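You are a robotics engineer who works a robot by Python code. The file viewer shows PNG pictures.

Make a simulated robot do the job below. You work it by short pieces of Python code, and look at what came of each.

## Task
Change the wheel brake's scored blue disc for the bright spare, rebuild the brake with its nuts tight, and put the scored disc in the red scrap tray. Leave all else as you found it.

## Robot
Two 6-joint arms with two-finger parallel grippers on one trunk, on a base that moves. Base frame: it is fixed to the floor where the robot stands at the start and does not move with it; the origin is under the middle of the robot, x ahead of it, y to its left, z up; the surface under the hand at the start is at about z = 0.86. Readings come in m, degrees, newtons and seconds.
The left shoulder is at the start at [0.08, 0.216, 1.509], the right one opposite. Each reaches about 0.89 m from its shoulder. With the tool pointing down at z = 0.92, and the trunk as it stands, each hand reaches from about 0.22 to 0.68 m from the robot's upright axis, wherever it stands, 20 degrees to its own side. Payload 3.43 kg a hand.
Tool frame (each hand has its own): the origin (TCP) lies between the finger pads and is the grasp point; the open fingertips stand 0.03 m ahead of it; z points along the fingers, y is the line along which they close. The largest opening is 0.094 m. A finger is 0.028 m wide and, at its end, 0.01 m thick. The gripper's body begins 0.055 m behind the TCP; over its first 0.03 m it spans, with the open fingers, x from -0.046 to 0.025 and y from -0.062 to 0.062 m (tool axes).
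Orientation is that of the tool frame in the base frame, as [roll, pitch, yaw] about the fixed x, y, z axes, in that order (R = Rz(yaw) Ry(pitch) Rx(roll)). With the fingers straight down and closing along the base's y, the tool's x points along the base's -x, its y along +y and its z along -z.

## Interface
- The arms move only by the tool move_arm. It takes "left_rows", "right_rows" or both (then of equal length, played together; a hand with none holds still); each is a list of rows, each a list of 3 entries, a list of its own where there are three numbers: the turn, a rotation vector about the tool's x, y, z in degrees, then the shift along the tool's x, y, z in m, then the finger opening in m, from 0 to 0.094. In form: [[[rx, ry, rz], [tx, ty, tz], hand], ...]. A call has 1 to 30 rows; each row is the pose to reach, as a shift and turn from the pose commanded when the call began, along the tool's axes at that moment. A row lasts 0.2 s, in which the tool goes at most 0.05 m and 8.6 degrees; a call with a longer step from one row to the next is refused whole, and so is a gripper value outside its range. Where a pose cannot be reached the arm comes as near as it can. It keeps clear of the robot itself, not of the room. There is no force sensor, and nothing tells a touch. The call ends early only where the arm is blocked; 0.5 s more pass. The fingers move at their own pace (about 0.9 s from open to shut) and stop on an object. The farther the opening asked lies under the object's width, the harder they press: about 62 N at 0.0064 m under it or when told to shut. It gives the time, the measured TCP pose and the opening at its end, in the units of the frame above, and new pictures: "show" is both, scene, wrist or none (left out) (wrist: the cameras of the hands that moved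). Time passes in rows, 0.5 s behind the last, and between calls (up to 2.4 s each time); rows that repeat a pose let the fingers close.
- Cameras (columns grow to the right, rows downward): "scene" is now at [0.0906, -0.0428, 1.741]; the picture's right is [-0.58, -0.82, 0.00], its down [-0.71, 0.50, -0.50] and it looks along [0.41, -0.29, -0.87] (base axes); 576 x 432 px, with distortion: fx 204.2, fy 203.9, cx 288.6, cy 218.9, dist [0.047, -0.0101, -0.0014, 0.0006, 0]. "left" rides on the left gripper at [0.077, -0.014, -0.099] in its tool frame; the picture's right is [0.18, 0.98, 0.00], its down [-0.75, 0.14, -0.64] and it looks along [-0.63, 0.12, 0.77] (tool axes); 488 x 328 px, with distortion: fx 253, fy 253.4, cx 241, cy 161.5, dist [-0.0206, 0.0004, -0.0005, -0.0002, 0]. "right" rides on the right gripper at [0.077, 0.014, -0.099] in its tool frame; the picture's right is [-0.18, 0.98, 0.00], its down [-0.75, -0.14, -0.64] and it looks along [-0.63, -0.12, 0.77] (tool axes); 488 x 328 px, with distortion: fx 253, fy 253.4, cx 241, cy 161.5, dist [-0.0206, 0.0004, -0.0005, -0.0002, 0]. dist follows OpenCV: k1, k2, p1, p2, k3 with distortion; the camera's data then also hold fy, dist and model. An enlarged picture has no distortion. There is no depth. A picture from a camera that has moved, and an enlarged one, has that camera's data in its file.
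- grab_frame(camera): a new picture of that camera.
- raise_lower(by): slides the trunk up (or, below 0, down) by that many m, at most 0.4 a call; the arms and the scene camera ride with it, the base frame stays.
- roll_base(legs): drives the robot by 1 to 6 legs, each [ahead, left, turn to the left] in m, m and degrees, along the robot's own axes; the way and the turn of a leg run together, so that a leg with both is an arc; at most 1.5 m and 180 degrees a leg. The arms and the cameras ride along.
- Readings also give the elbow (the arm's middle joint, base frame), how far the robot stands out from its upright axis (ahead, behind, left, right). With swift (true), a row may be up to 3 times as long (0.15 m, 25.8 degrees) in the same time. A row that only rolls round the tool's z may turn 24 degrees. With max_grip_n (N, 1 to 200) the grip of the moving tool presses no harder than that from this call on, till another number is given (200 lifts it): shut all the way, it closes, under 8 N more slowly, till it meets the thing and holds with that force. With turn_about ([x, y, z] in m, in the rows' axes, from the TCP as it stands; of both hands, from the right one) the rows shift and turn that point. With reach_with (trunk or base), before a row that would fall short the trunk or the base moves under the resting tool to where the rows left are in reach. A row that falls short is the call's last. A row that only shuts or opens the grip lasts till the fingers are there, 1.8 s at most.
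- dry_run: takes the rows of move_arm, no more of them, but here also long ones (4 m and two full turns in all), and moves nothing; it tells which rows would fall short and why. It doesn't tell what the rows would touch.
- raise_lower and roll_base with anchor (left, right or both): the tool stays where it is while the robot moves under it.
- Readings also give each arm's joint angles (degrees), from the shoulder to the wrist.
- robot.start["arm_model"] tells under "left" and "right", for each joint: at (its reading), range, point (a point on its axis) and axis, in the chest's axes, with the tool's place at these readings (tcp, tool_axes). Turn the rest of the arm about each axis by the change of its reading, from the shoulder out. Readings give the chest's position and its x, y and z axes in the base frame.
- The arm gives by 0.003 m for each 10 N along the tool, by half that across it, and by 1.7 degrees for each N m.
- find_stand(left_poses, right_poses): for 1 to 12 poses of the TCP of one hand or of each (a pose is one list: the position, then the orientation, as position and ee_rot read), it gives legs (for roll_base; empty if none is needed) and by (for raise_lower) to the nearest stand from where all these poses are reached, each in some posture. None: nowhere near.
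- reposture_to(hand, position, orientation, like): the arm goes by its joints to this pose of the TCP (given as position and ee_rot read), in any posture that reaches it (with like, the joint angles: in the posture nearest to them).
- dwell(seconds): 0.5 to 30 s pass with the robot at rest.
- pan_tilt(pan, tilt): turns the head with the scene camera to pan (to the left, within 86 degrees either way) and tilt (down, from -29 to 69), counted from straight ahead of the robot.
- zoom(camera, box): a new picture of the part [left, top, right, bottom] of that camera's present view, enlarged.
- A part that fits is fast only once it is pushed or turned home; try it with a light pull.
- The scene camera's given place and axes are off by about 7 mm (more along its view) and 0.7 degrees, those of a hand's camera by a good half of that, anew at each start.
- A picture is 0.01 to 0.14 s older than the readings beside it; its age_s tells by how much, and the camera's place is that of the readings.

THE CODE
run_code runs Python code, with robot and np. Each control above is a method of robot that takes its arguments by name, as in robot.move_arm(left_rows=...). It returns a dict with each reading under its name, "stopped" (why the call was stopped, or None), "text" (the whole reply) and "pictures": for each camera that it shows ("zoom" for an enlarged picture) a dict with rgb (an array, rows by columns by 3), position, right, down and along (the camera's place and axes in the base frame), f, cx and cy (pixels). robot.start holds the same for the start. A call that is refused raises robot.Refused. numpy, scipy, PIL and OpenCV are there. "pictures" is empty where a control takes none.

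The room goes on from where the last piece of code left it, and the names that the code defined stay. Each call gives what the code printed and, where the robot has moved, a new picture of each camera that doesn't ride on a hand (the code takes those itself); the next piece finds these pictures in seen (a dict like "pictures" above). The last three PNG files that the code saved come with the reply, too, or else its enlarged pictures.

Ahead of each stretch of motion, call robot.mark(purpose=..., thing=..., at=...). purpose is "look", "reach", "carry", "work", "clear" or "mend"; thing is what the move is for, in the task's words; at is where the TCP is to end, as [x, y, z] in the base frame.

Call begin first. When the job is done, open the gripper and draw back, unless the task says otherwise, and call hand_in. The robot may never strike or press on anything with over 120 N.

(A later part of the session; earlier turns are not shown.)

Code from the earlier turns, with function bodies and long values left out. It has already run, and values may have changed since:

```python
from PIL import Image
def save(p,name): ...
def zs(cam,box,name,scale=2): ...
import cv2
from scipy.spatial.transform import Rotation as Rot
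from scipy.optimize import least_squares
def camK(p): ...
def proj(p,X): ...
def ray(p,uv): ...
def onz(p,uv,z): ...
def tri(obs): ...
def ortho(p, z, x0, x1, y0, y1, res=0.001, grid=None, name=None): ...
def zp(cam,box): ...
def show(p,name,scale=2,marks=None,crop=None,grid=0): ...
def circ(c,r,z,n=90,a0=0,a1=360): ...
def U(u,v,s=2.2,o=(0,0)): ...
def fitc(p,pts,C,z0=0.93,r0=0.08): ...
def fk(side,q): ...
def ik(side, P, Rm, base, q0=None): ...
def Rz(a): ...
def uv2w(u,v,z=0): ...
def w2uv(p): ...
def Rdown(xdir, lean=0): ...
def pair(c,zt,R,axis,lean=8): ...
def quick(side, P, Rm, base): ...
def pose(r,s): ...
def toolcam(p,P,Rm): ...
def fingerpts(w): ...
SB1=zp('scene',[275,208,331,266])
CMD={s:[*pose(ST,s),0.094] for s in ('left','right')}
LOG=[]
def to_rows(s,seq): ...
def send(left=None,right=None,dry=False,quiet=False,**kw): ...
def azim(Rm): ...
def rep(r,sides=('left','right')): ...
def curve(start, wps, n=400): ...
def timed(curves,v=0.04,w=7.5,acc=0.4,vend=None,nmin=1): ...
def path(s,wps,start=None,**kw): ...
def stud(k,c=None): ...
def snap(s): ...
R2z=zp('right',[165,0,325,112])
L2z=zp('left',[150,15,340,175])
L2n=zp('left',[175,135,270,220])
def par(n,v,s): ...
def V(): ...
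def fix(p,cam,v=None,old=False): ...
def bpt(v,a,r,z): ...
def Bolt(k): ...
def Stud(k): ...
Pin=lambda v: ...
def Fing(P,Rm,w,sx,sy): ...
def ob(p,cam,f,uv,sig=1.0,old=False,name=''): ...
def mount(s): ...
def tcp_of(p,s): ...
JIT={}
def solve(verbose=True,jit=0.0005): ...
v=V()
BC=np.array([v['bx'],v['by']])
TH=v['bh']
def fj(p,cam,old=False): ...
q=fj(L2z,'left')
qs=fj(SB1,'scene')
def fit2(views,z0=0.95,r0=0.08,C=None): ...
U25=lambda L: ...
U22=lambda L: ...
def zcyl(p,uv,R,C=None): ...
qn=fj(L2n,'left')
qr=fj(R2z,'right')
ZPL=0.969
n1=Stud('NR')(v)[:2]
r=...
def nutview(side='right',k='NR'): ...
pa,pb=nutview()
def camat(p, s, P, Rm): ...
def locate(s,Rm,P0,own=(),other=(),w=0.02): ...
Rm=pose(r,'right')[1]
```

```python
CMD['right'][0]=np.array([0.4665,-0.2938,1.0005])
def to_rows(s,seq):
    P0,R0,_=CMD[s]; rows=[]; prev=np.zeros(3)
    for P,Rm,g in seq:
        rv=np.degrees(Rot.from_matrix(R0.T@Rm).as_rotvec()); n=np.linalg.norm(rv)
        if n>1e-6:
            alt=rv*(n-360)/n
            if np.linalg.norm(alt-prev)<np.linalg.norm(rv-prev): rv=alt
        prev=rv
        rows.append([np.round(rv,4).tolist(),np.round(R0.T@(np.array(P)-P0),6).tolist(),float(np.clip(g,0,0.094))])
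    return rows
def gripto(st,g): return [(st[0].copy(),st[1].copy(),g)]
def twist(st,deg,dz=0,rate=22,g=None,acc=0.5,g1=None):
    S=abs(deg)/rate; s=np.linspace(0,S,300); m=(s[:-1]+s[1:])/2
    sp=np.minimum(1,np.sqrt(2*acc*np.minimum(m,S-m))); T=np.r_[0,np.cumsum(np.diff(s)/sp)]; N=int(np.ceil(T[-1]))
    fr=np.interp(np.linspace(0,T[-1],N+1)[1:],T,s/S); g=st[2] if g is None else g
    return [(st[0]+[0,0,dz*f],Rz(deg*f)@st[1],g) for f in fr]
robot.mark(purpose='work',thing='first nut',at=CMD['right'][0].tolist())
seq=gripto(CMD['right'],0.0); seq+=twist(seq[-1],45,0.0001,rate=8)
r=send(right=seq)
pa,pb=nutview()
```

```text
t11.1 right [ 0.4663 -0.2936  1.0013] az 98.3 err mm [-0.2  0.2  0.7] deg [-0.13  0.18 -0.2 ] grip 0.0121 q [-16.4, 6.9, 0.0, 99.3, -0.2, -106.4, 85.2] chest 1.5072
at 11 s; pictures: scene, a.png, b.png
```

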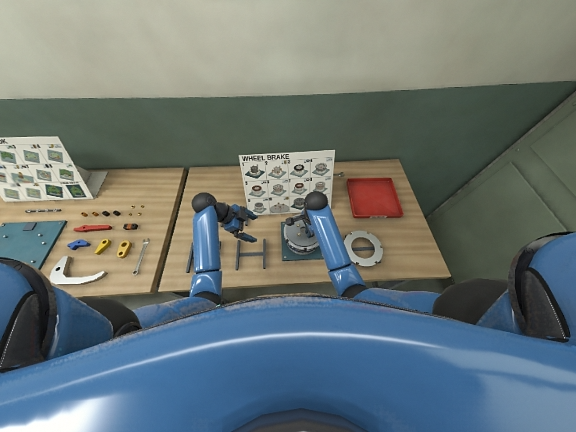

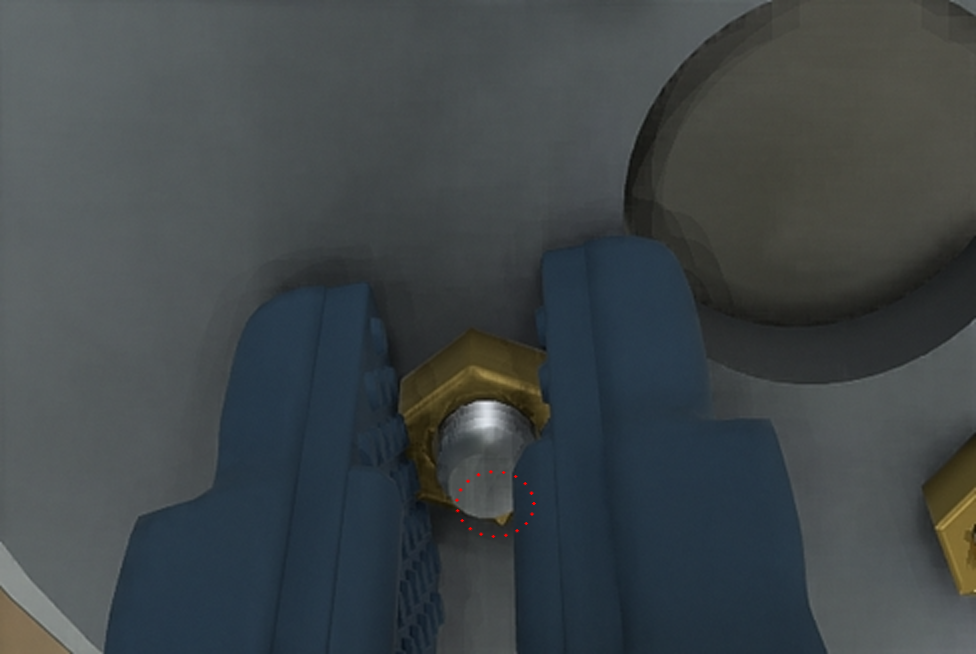

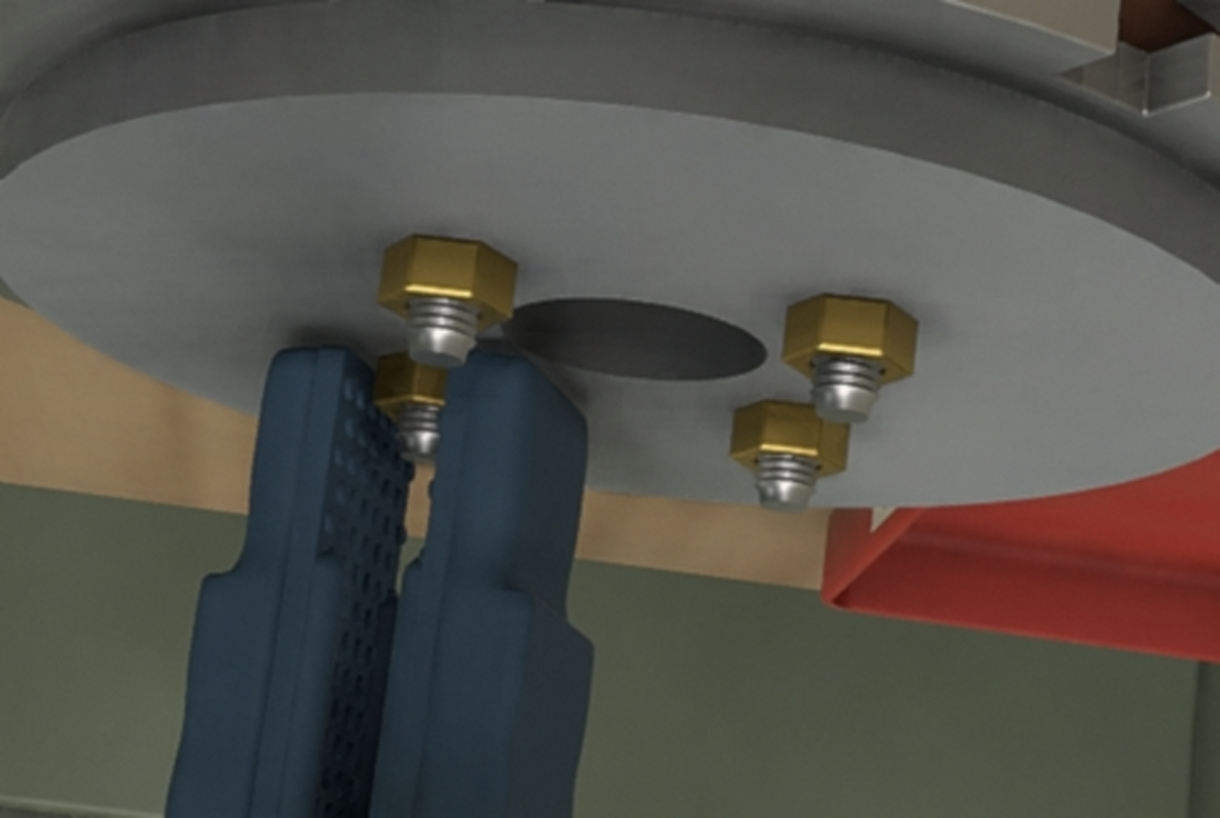

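```python
try:
    r=send(right=twist(CMD['right'],255,0.0009))
except robot.Refused as e:
    print('refused',e); r=send(right=twist(CMD['right'],255,0))
pa,pb=nutview()
```

```text
t14.3 right [ 0.4659 -0.2932  1.002 ] az 353.6 err mm [-0.6  0.6  0.5] deg [-0.2   0.02  0.1 ] grip 0.0121 q [-16.3, 6.8, 0.0, 99.5, -0.1, -106.4, -170.2] chest 1.5092
at 14 s; pictures: scene, a.png, b.png
```

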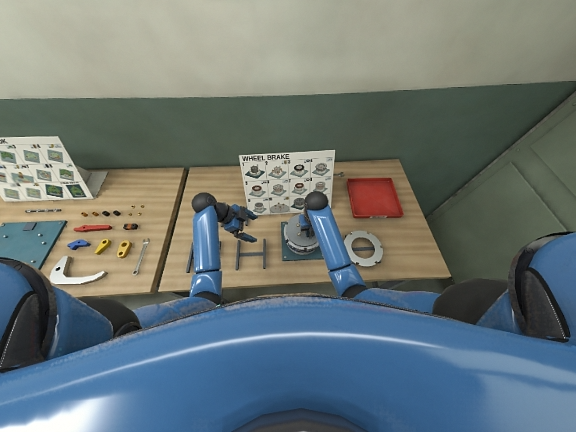

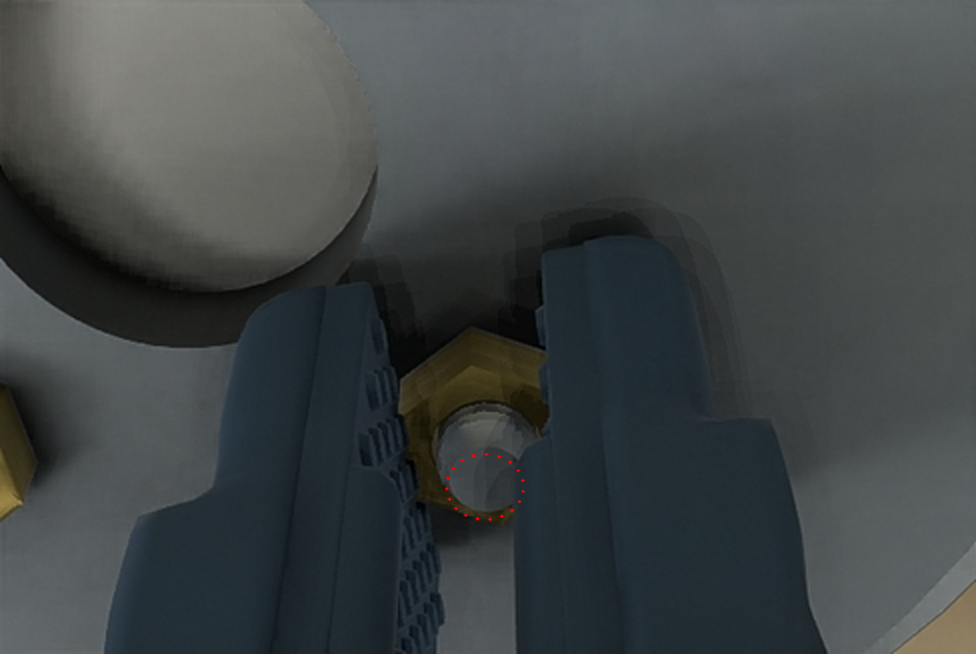

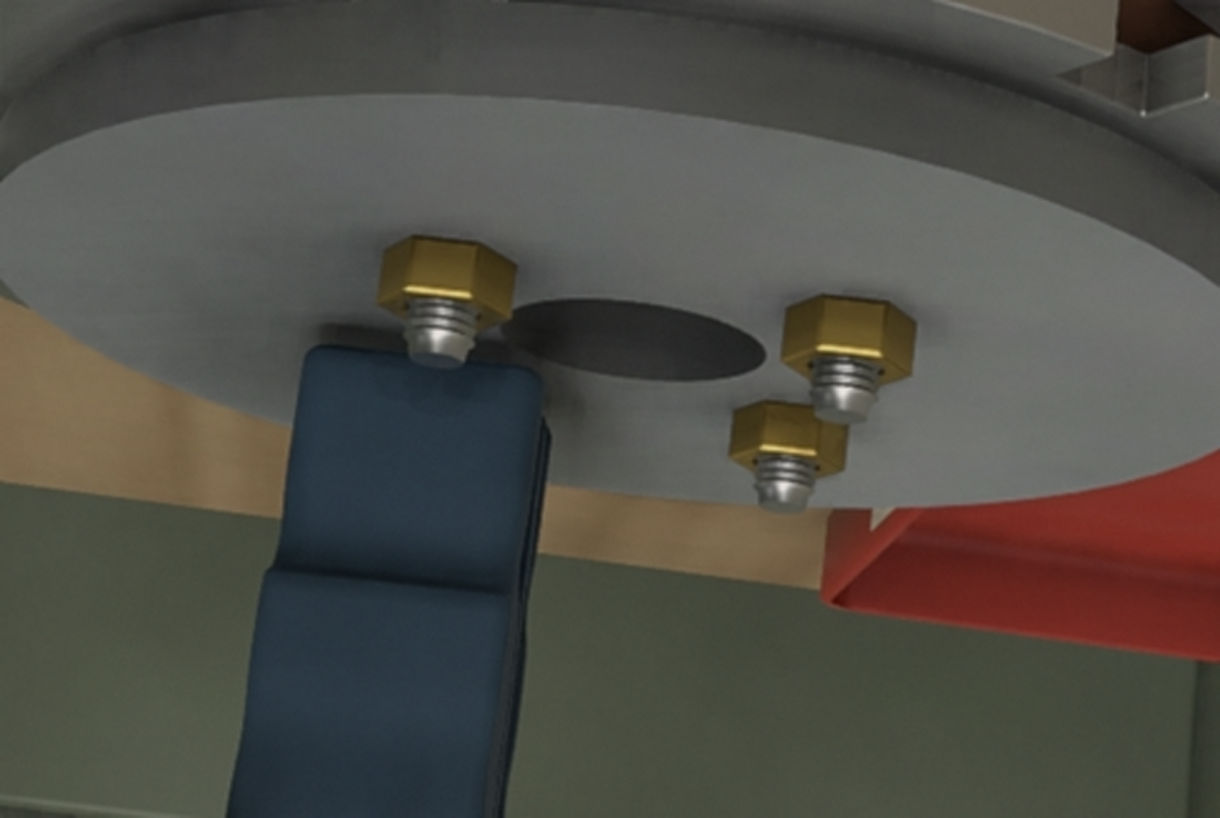

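```python
PITCH=0.00125
def cycle(deg=300,extra=0.0,s='right',gopen=0.02,quiet=False):
    st=CMD[s]; seq=gripto(st,gopen); seq+=twist(seq[-1],-deg,0,rate=23.5,acc=0.9); seq+=gripto(seq[-1],0.0); seq+=twist(seq[-1],deg,PITCH*deg/360+extra,rate=23.5,acc=0.9)
    return send(**{s:seq},quiet=quiet)
def tile(ims,name,cols=3,scale=1):
    ims=[np.asarray(i).astype(np.uint8) for i in ims]; h=max(i.shape[0] for i in ims); w=max(i.shape[1] for i in ims); rows=int(np.ceil(len(ims)/cols))
    T=np.zeros((rows*h,cols*w,3),np.uint8)
    for k,i in enumerate(ims): T[k//cols*h:k//cols*h+i.shape[0],k%cols*w:k%cols*w+i.shape[1]]=i
    if scale!=1: T=cv2.resize(T,None,fx=scale,fy=scale,interpolation=cv2.INTER_CUBIC)
    Image.fromarray(T).save(name)
def bright(im,g=0.7): return (255*(np.asarray(im)/255.)**g).astype(np.uint8)
def nutpic(s='right'): return zp(s,[200,95,280,149])
ims=[nutpic()]
for i in range(3):
    r=cycle(); ims.append(nutpic())
tile([bright(p['rgb']) for p in ims],'a.png',2,1.3)
```

```text
t21.9 right [ 0.4661 -0.2935  1.0044] az 353.5 err mm [-0.4  0.3  1.9] deg [-0.19  0.12  0.  ] grip 0.012 q [-16.4, 7.0, 0.0, 99.7, -0.2, -106.8, -170.1] chest 1.5077
t30.0 right [ 0.4663 -0.2935  1.0048] az 353.5 err mm [-0.2  0.3  1.2] deg [-0.3   0.03 -0.  ] grip 0.012 q [-16.5, 6.9, 0.0, 99.9, -0.3, -106.8, -170.1] chest 1.5077
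t37.7 right [ 0.4653 -0.2942  1.008 ] az 353.6 err mm [-1.2 -0.4  3.4] deg [-0.11 -0.09  0.1 ] grip 0.012 q [-16.4, 6.9, 0.0, 100.5, -0.2, -107.3, -170.2] chest 1.5086
at 38 s; pictures: scene, a.png
```

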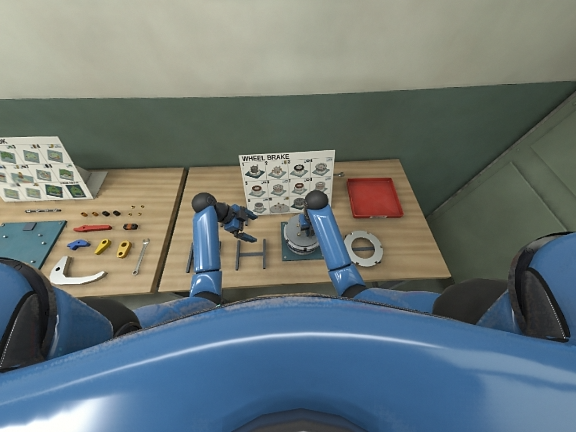

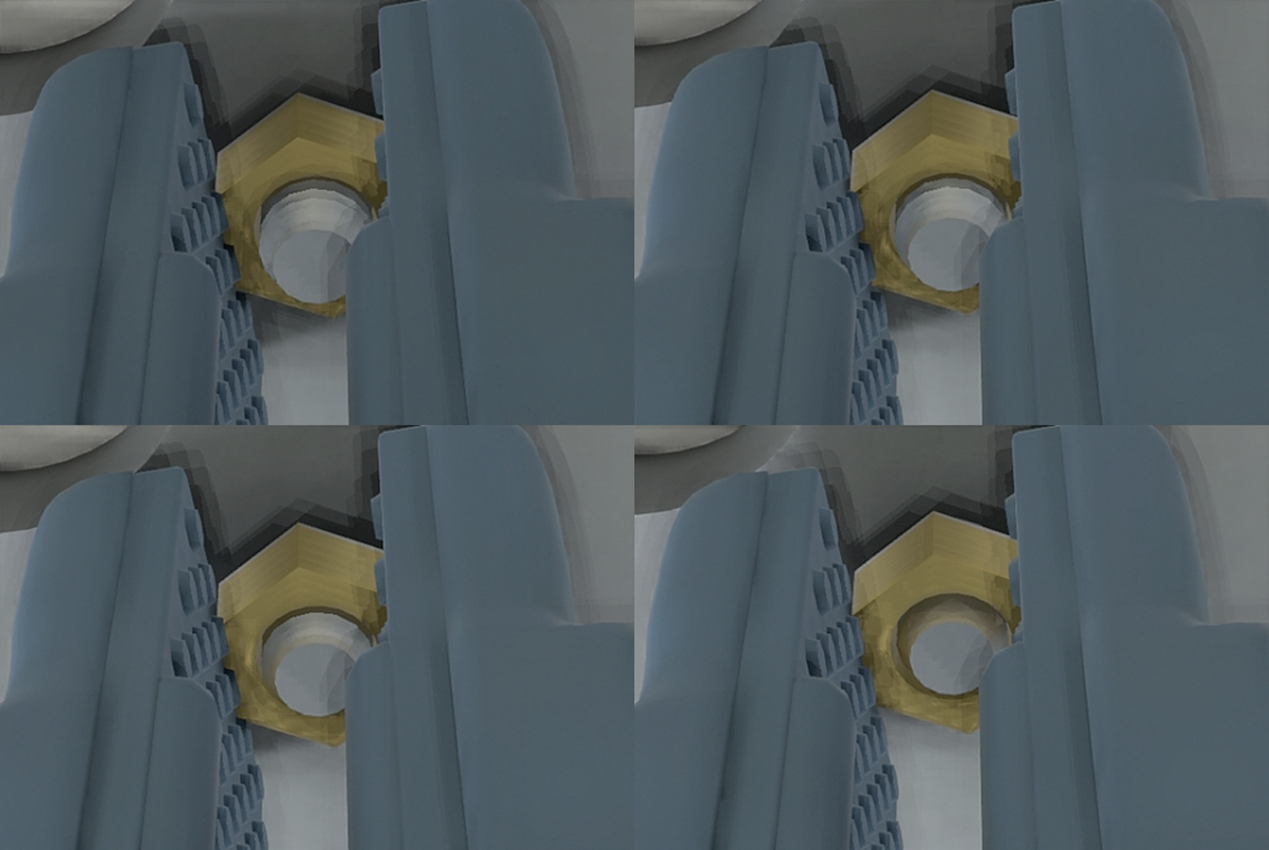

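```python
pa,pb=nutview()
Rm=pose(r,'right')[1]; v=V()
for k,uv in enumerate([(314,262),(949-634,258),(319,678-425),(951-634,657-425)]):
    p=ims[k]; q=camat(p,'right',np.zeros(3),np.eye(3)); c,d=ray(q,U(*uv,1.3)); d=d[0]; t=-c[0]/d[0]; print(k,(c+d*t)*1000,tcp_of(p,'right')[0])
print(CMD['right'][0]); print(r['text'])
```

```text
0 [ 0.     -0.0412 21.7171] [ 0.4665 -0.2937  1.0015]
1 [ 0.      0.0279 22.2078] [ 0.4678 -0.2941  1.0048]
2 [ 0.      0.3088 22.7705] [ 0.4665 -0.2931  1.0045]
3 [ 0.      0.1634 25.5551] [ 0.4679 -0.2948  1.007 ]
[ 0.4665 -0.2938  1.0046]
time_s: 37.7
left_position: [0.534, -0.0593, 1.0343]
left_ee_rot: [-180.0, 35.1, 77.3]
left_grip_width: 0.094
left_joint angles: [5.9, 6.6, 0.0, 99.0, 36.5, -106.1, -85.5]
left_elbow: [0.2485, 0.0922, 1.1522]
right_position: [0.4653, -0.2942, 1.008]
right_ee_rot: [179.9, -0.1, -6.4]
right_grip_width: 0.012
right_joint angles: [-16.4, 6.9, 0.0, 100.5, -0.2, -107.3, -170.2]
right_elbow: [0.1525, -0.3132, 1.1542]
right joints allow a turn about the tool's z of: [340.0, 0.0]
trunk travel left (down, up): [-0.84, 0.0]
robot x, y, heading: [0.0399, -0.0894, -12.8]
stands out: [0.564, 0.384, 0.382, 0.366]
chest position: [0.0439, -0.0898, 1.5086]
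chest axes: [[0.9747, -0.2233, -0.0006], [0.2233, 0.9747, 0.0], [0.0006, -0.0001, 1.0]]
head pan, tilt: [-3.0, 60.1]
at 38 s; pictures: a.png, b.png
```

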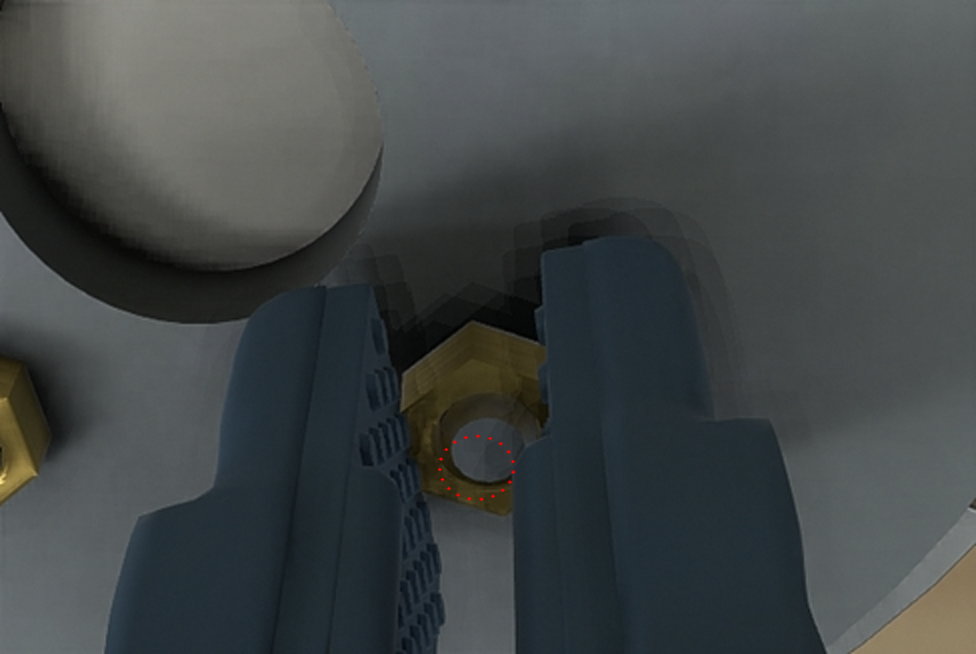

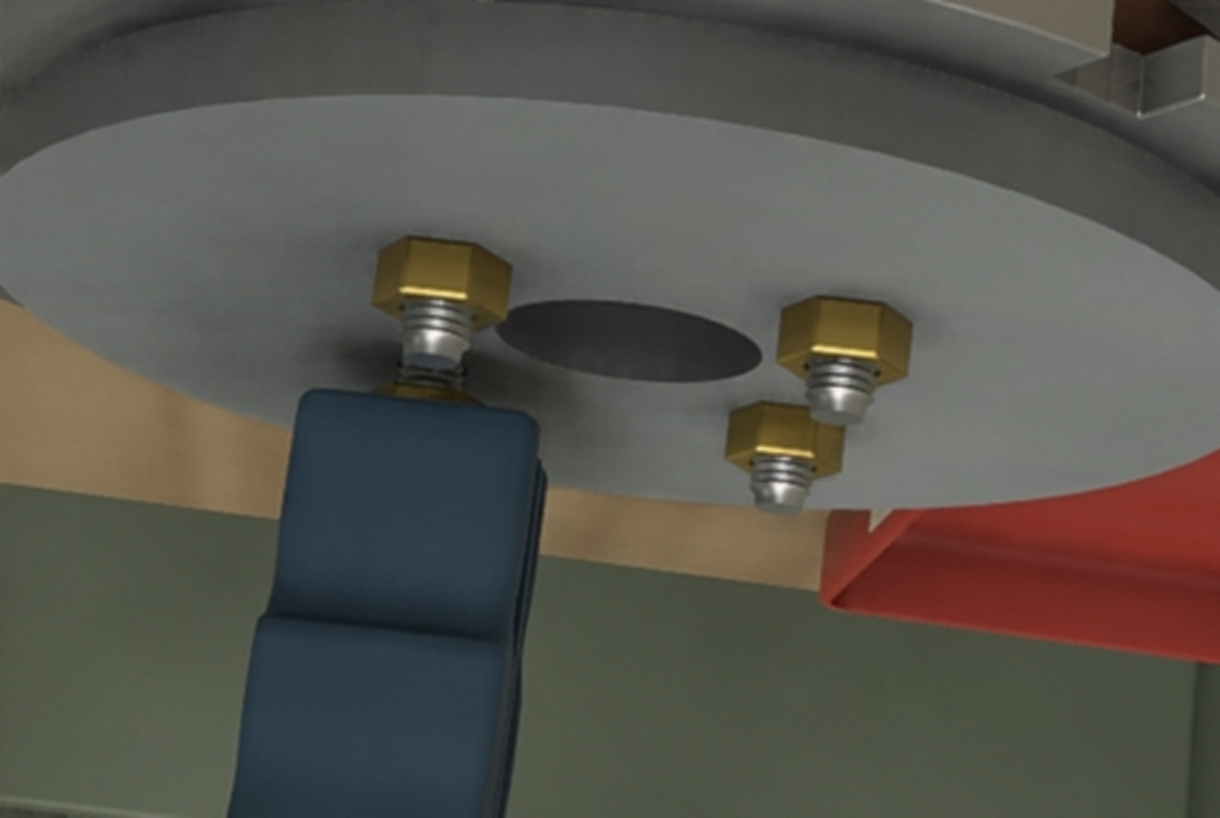

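```python
def sidecam(p):
    # left picture, its place refined on the stud tops is done by hand: return nominal fit
    return fj(p,'left')
def refine(p,cam,pts):
    q=fix(p,cam)
    def f(d):
        qq=dict(q); qq['position']=q['position']+d
        return np.r_[np.concatenate([proj(qq,X)[0]-uv for X,uv in pts]),d/0.001*0.7]
    s=least_squares(f,np.zeros(3),x_scale=0.001); qq=dict(q); qq['position']=q['position']+s.x; return qq,s.x*1000,np.round(s.fun[:-3],1)
ql,d,e=refine(pb,'left',[(Stud('NL')(v),U(434,357,2.5)),(Stud('FL')(v),U(836,416,2.5)),(Stud('FR')(v),U(777,507,2.5))]); print(d,e)
P=np.array([0.4663,-0.2935,1.007]); t=lambda x,y,z: P+Rm@np.array([x,y,z])
print((proj(ql,[t(0.014,-0.016,0.03),t(-0.014,-0.016,0.03),t(0.014,0.016,0.03),t(-0.014,0.016,0.03)])+.5)*2.5)
print('nut bottom',zcyl(ql,U(430,383,2.5),0.0065,Stud('NR')(v)))
print([ (l['right_position'][2],l['chest position'][2],l['right_joint angles'][3]) for l in LOG])
for l in LOG: print(np.array(l['chest position'])+np.array(l['chest axes']).T@fk('right',l['right_joint angles'])[0])
```

```text
[-0.5985  0.6125  0.2154] [-0.9  0.6  0.1 -0.2  0.7 -0.5]
[[532.4842 404.835 ]
 [298.5947 378.4451]
 [543.6388 471.6324]
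 [328.5902 447.4265]]
nut bottom 0.9731527061510641
[(1.0489, 1.5072, 105.8), (0.9997, 1.5072, 99.3), (1.0013, 1.5072, 99.3), (1.002, 1.5092, 99.5), (1.0044, 1.5077, 99.7), (1.0048, 1.5077, 99.9), (1.008, 1.5086, 100.5)]
[ 0.4668 -0.2955  1.0485]
[ 0.4666 -0.2928  0.9995]
[ 0.4662 -0.2925  1.0002]
[ 0.4652 -0.293   1.0027]
[ 0.4666 -0.2943  1.0037]
[ 0.4664 -0.2942  1.0039]
[ 0.4673 -0.2942  1.008 ]
at 38 s; pictures: none, as the robot has not moved
```

```python
seq=gripto(CMD['right'],0.02); seq+=twist(seq[-1],-300,-0.002,rate=23.5,acc=0.9)
r=send(right=seq); pa,pb=nutview()
l=r; print(np.array(l['chest position'])+np.array(l['chest axes']).T@fk('right',l['right_joint angles'])[0], tcp_of(pa,'right')[0])
```

```text
t41.5 right [ 0.468  -0.2944  1.0043] az 53.3 err mm [ 1.5 -0.6  1.7] deg [-0.26  0.32 -0.2 ] grip 0.02 q [-16.2, 7.2, 0.0, 99.6, -0.1, -107.0, 129.9] chest 1.5087
[ 0.4668 -0.2941  1.0054] [ 0.4685 -0.2945  1.0056]
at 42 s; pictures: scene, a.png, b.png
```

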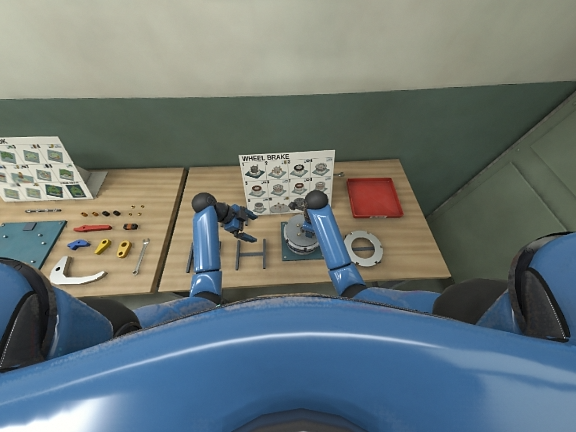

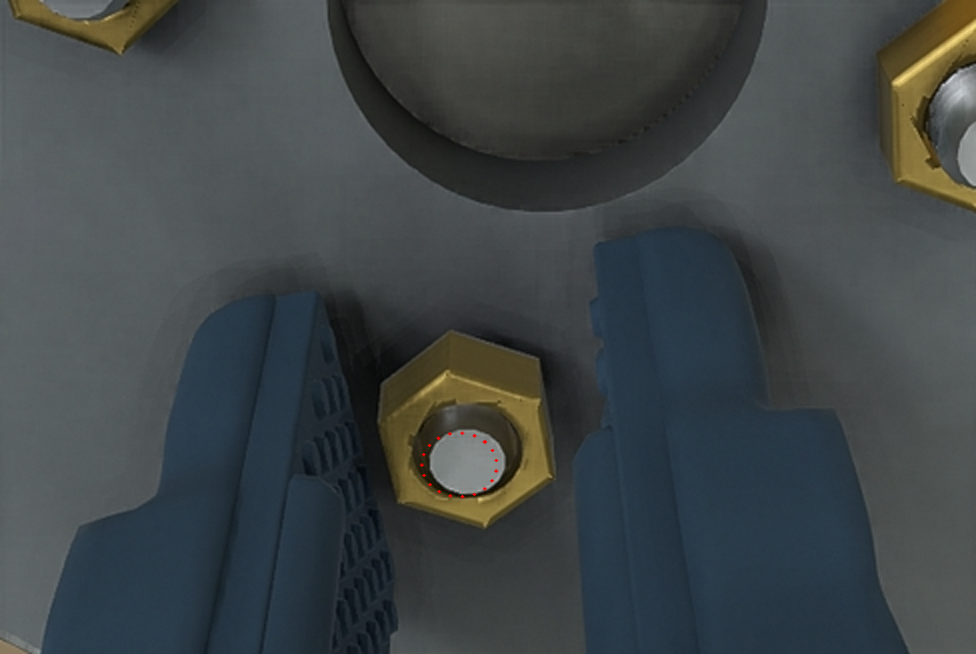

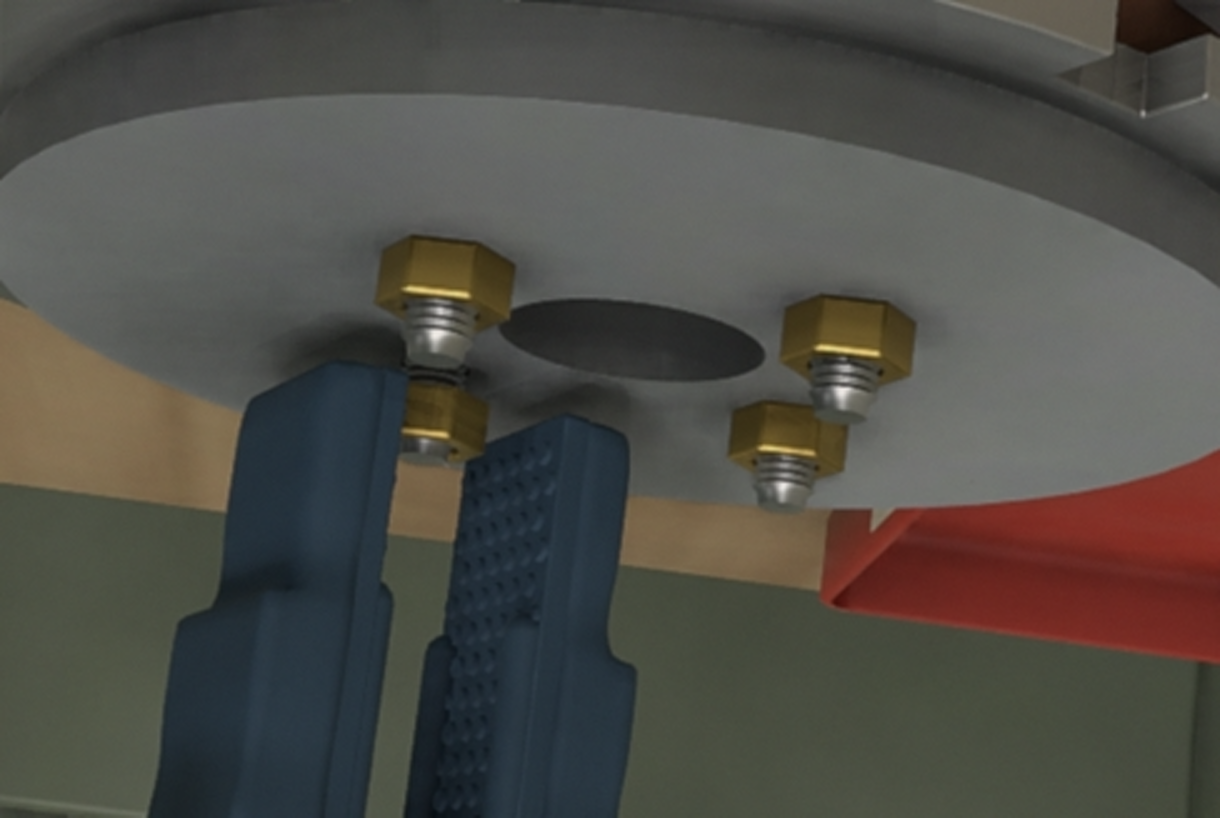

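```python
ql,d,e=refine(pb,'left',[(Stud('NL')(v),U(437,357,2.5)),(Stud('FL')(v),U(839,415,2.5)),(Stud('FR')(v),U(780,506,2.5))]); print(d,e)
Rm=pose(r,'right')[1]
print(locate('right',Rm,CMD['right'][0],own=[(pa,Stud('NR')(v),U(466,461,2))],other=[(ql,(1,1),U(567,415,2.5)),(ql,(1,-1),U(407,370,2.5))],w=0.02),Stud('NR')(v),CMD['right'][0])
for l in LOG: print(l['time_s'],l['left_position'],l['right_position'],l['right_ee_rot'])
```

```text
[-0.5638  0.586   0.162 ] [-0.8  0.4  0.1 -0.1  0.6 -0.4]
(array([ 0.4673, -0.2947,  1.0047]), array([ 0.5, -0.5,  0.6, -0.9,  0.5,  0.5])) [ 0.4663 -0.2935  0.9809] [ 0.4665 -0.2938  1.0026]
7.2 [0.5336, -0.0598, 1.0356] [0.4669, -0.2969, 1.0489] [180.0, 0.5, 52.0]
8.6 [0.5336, -0.0596, 1.0356] [0.4662, -0.2936, 0.9997] [179.9, 0.1, 53.4]
11.1 [0.5334, -0.0596, 1.0357] [0.4663, -0.2936, 1.0013] [-179.8, 0.1, 98.3]
14.3 [0.533, -0.0582, 1.0338] [0.4659, -0.2932, 1.002] [179.8, 0.0, -6.4]
21.9 [0.533, -0.0593, 1.0347] [0.4661, -0.2935, 1.0044] [179.8, 0.1, -6.5]
30.0 [0.5333, -0.0593, 1.0345] [0.4663, -0.2935, 1.0048] [179.7, 0.0, -6.5]
37.7 [0.534, -0.0593, 1.0343] [0.4653, -0.2942, 1.008] [179.9, -0.1, -6.4]
41.5 [0.5336, -0.0592, 1.0345] [0.468, -0.2944, 1.0043] [-179.9, 0.4, 53.3]
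at 42 s; pictures: none, as the robot has not moved
```

```python
CMD['right'][0]=np.array([0.4670,-0.2944,1.0044])
NUTZ=ZPL+4*PITCH*300/360
def stroke_out(k,nutz,first=False,pull=0.002,deg=300,s='right'):
    xy=Stud(k)(V())[:2]; zt=max(nutz-0.001,ZPL+0.0012)+0.03; st=CMD[s]
    if first: seq=[(np.array([*xy,zt]),st[1],st[2])] if np.linalg.norm(st[0]-[*xy,zt])>0.0008 else []
    else:
        seq=gripto(st,0.02); tw=twist(seq[-1],-deg,0,rate=23.5,acc=0.9)
        seq+=[(st[0]+(np.array([*xy,zt])-st[0])*(i+1)/len(tw),q[1],q[2]) for i,q in enumerate(tw)]
    seq+=gripto(seq[-1] if seq else st,0.0); seq+=twist(seq[-1],deg,PITCH*deg/360+pull,rate=23.5,acc=0.9)
    return send(**{s:seq})
ims=[]; ims2=[]
for i in range(2):
    r=stroke_out('NR',NUTZ,first=(i==0)); NUTZ+=PITCH*300/360; ims.append(nutpic()); ims2.append(zp('left',[190,145,240,178])); print(NUTZ)
tile([bright(p['rgb']) for p in ims+ims2],'a.png',2,1.3)
```

```text
t45.5 right [ 0.4657 -0.2929  1.0057] az 353.6 err mm [-0.6  0.6  0.5] deg [-0.23 -0.28  0.1 ] grip 0.0117 q [-16.6, 6.7, 0.0, 100.3, -0.3, -106.8, -170.2] chest 1.5079
0.9742083333333333
t53.9 right [ 0.4659 -0.2929  1.0059] az 353.5 err mm [-0.4  0.6 -0.3] deg [-0.09  0.11  0.  ] grip 0.0117 q [-16.4, 6.9, 0.0, 100.1, -0.1, -107.0, -170.0] chest 1.509
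0.9752500000000001
at 54 s; pictures: scene, a.png
```

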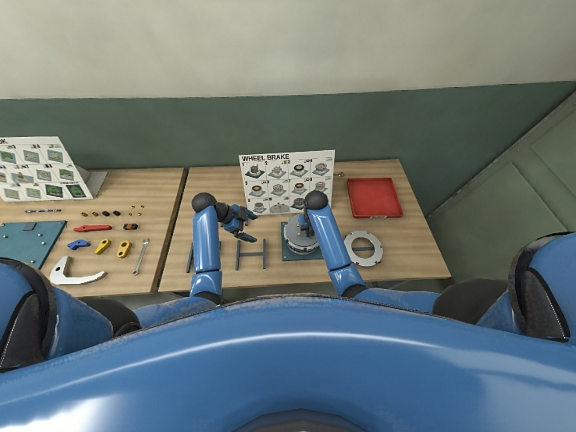

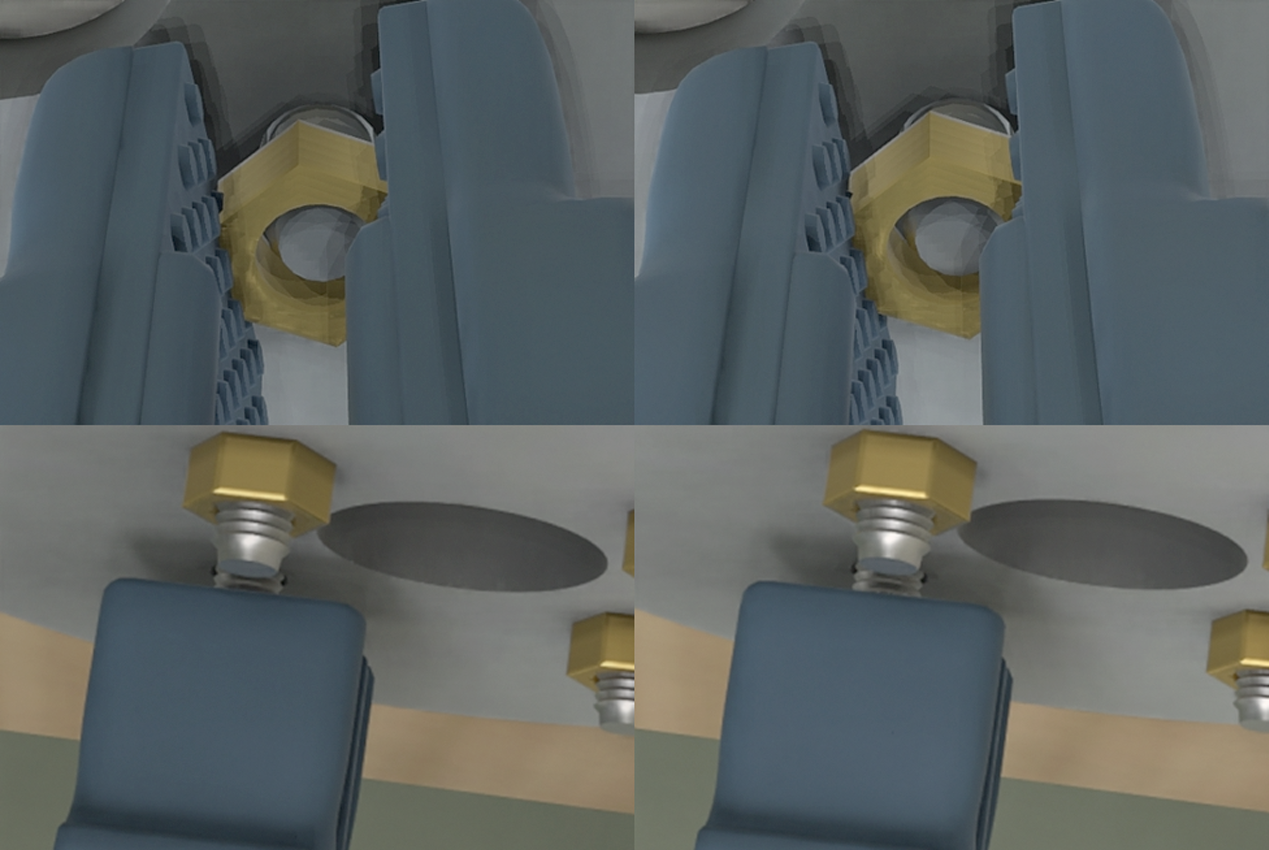

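```python
v=V(); q=fj(L2z,'left')
def zplane(p,uv,az,dist,C=None):
    C=BC if C is None else C
    n=np.array([np.cos(np.radians(az)),np.sin(np.radians(az)),0]); c,d=ray(p,uv); d=d[0]; t=(dist-(c[:2]-C)@n[:2])/(d@n); return c+d*t
qs=fj(SB1,'scene')
for z in (0.868,0.869,0.870): print(z,[np.round(Rz(-TH)@(x-[*BC,0]),4) for x in onz(qs,U22([(264,230),(922,197),(1014,826),(287,866)]),z)])
for uv in [(600,114),(600,139),(162,36),(154,64)]: print(uv,zplane(q,U(*uv,2.5),TH+90,0.1))
S2=zp('scene',[160,150,420,300]); qs2=fix(S2,'scene')
def orthot(p,z,u0,u1,v0,v1,res=0.001,grid=None,name=None):
    q=dict(p); Q=Rz(-TH)
    for k in ('position','right','down','along'): q[k]=Q@np.array(p[k])
    return ortho(q,z,u0,u1,v0,v1,res,grid,name)
orthot(qs2,0.861,0.33,0.95,-0.72,0.42,0.0009,0.05,'a.png'); print(w2uv([*BC,0]))
show(q,'b.png',4,crop=(40,0,340,160),grid=10)
```

```text
0.868 [array([0.0984, 0.0986, 0.868 ]), array([ 0.0989, -0.0995,  0.868 ]), array([-0.0977, -0.0989,  0.868 ]), array([-0.0981,  0.0991,  0.868 ])]
0.869 [array([0.0979, 0.0986, 0.869 ]), array([ 0.0983, -0.0993,  0.869 ]), array([-0.098 , -0.0987,  0.869 ]), array([-0.0985,  0.0991,  0.869 ])]
0.87 [array([0.0973, 0.0986, 0.87  ]), array([ 0.0978, -0.0991,  0.87  ]), array([-0.0984, -0.0985,  0.87  ]), array([-0.0988,  0.0991,  0.87  ])]
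(600, 114) [ 0.511  -0.178   0.8605]
(600, 139) [ 0.5117 -0.1781  0.8669]
(162, 36) [ 0.4196 -0.1575  0.8627]
(154, 64) [ 0.4193 -0.1575  0.87  ]
[ 0.5416 -0.1624  0.    ]
at 54 s; pictures: a.png, b.png
```

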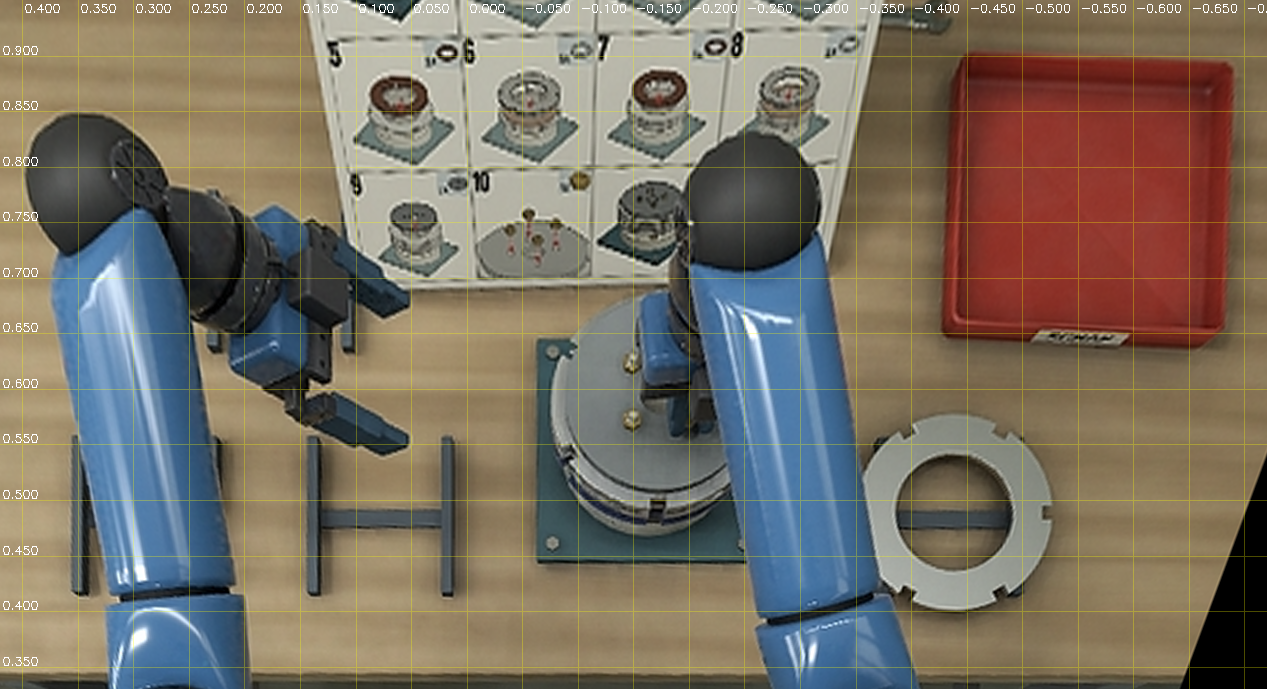

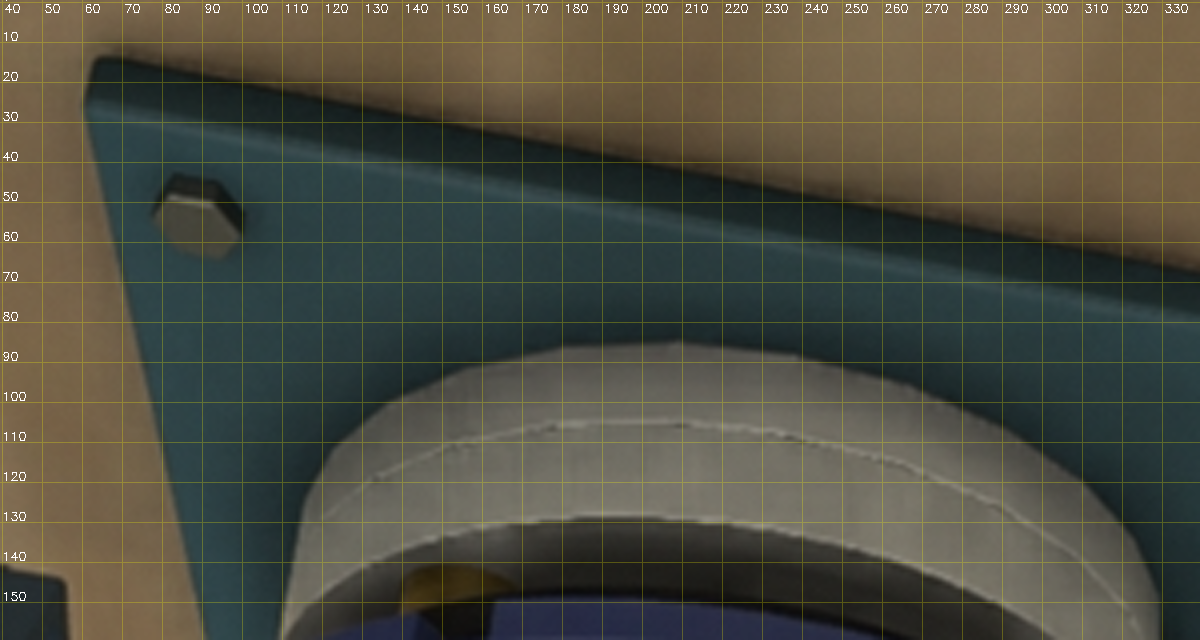

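```python
ZT=0.8615
def uvw(u,v_,z): return Rz(TH)@np.array([u,v_,z])
SPOT={'NR':(0.61,-0.405),'FL':(0.61,-0.375),'NL':(0.61,-0.345),'FR':(0.61,-0.315)}
robot.mark(purpose='carry',thing='first nut',at=uvw(*SPOT['NR'],0.892).tolist())
st=CMD['right']
r=send(right=[(st[0]+[0,0,dz],st[1],0.0) for dz in (0.003,0.008,0.014)])
pa,pb=nutview()
```

```text
t54.8 right [ 0.4673 -0.2921  1.0209] az 353.5 err mm [1.  1.4 0.7] deg [-0.1   0.01 -0.  ] grip 0.0117 q [-16.6, 7.4, 0.0, 102.2, -0.1, -109.5, -169.9] chest 1.509
at 55 s; pictures: scene, a.png, b.png
```

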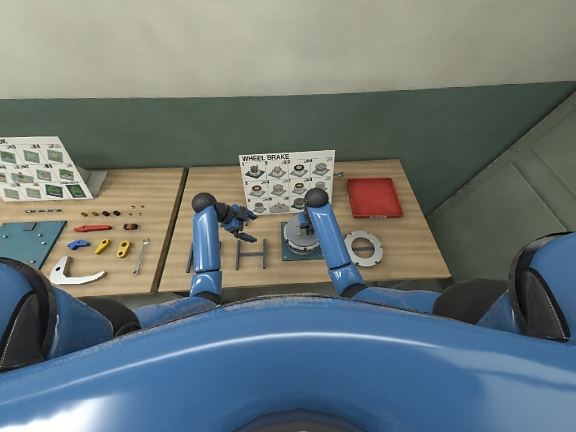

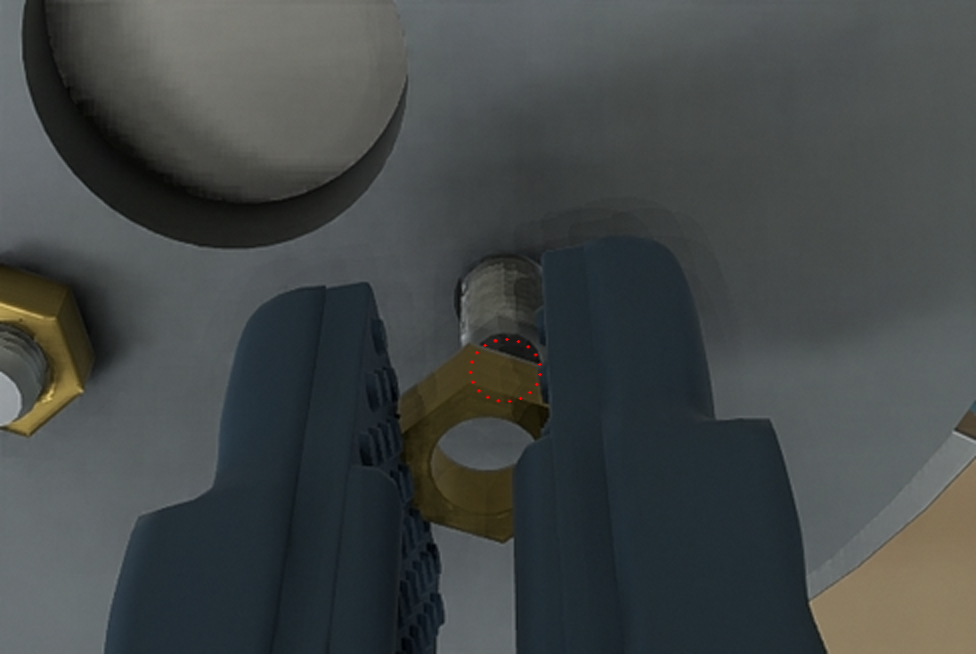

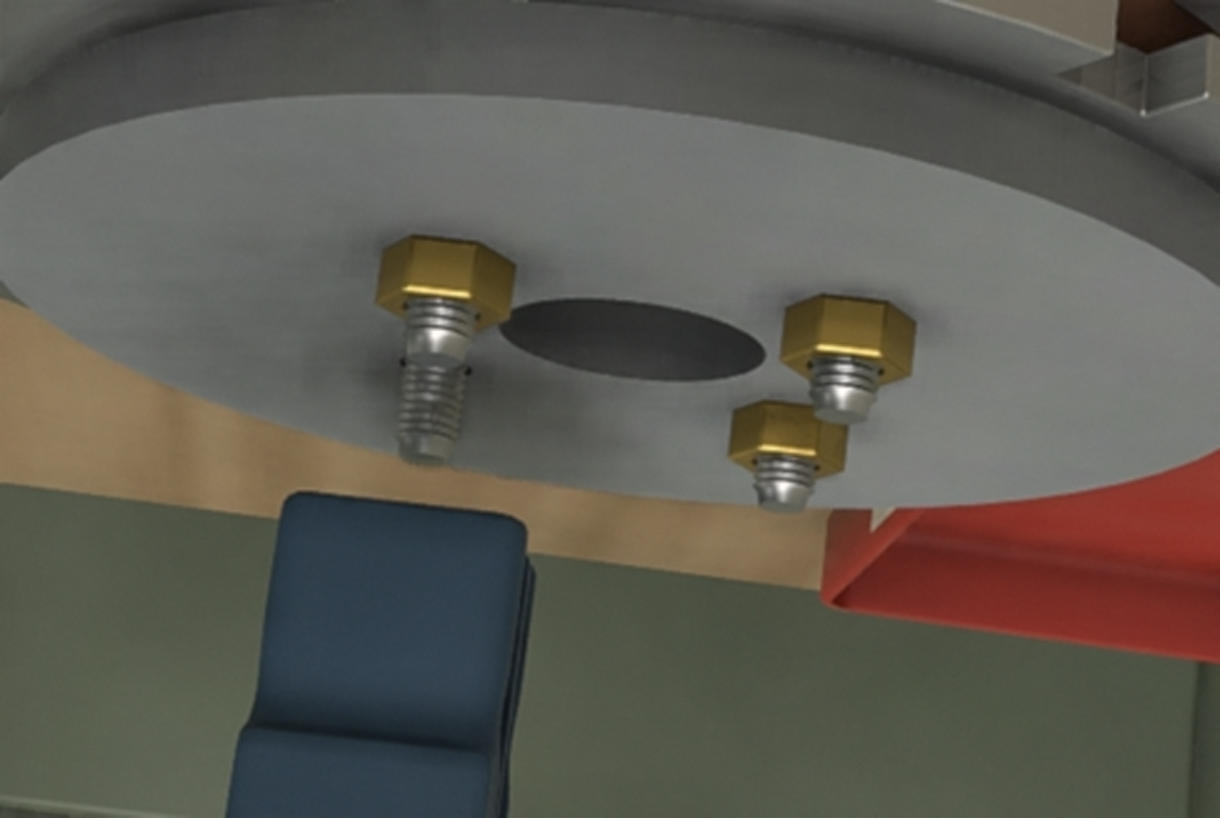

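```python
AZS=(TH-90)%360
def sync(r,s,a=0.4):
    P,Rm=pose(r,s); Pf=np.array(r['chest position'])+np.array(r['chest axes']).T@fk(s,r[s+'_joint angles'])[0]
    CMD[s][0]=CMD[s][0]+a*(P-CMD[s][0])
def nut_carry_out(k,lift=True):
    st=CMD['right']; u,v_=SPOT[k]; az0=azim(st[1]); wp=[]
    if lift: wp.append((np.array([*st[0][:2],1.02]),st[1],0.0))
    wp+=[(uvw(0.58,-0.285,1.022),Rdown(az0+(AZS-az0)*0.55),0.0),(uvw(u,v_-0.002,0.95),Rdown(AZS+5),0.0),(uvw(u,v_,0.91),Rdown(AZS),0.0)]
    seq=path('right',wp+[(uvw(u,v_,ZT+0.031),Rdown(AZS),0.0)],v=0.04,w=8,acc=0.25)
    return seq
seq=nut_carry_out('NR',False); print(len(seq)); 
r=send(right=seq); pa=zp('right',[170,60,310,154]); show(pa,'a.png',2); zs('scene',[325,205,375,242],'b.png',1.5)
```

```text
17
t58.6 right [ 0.5059 -0.5276  0.8932] az 257.4 err mm [-1.2  0.6  0.7] deg [-0.2   0.04 -0.02] grip 0.0117 q [12.9, 23.1, 0.0, 56.8, -0.2, -79.8, -103.3] chest 1.509
at 59 s; pictures: scene, a.png, b.png
```

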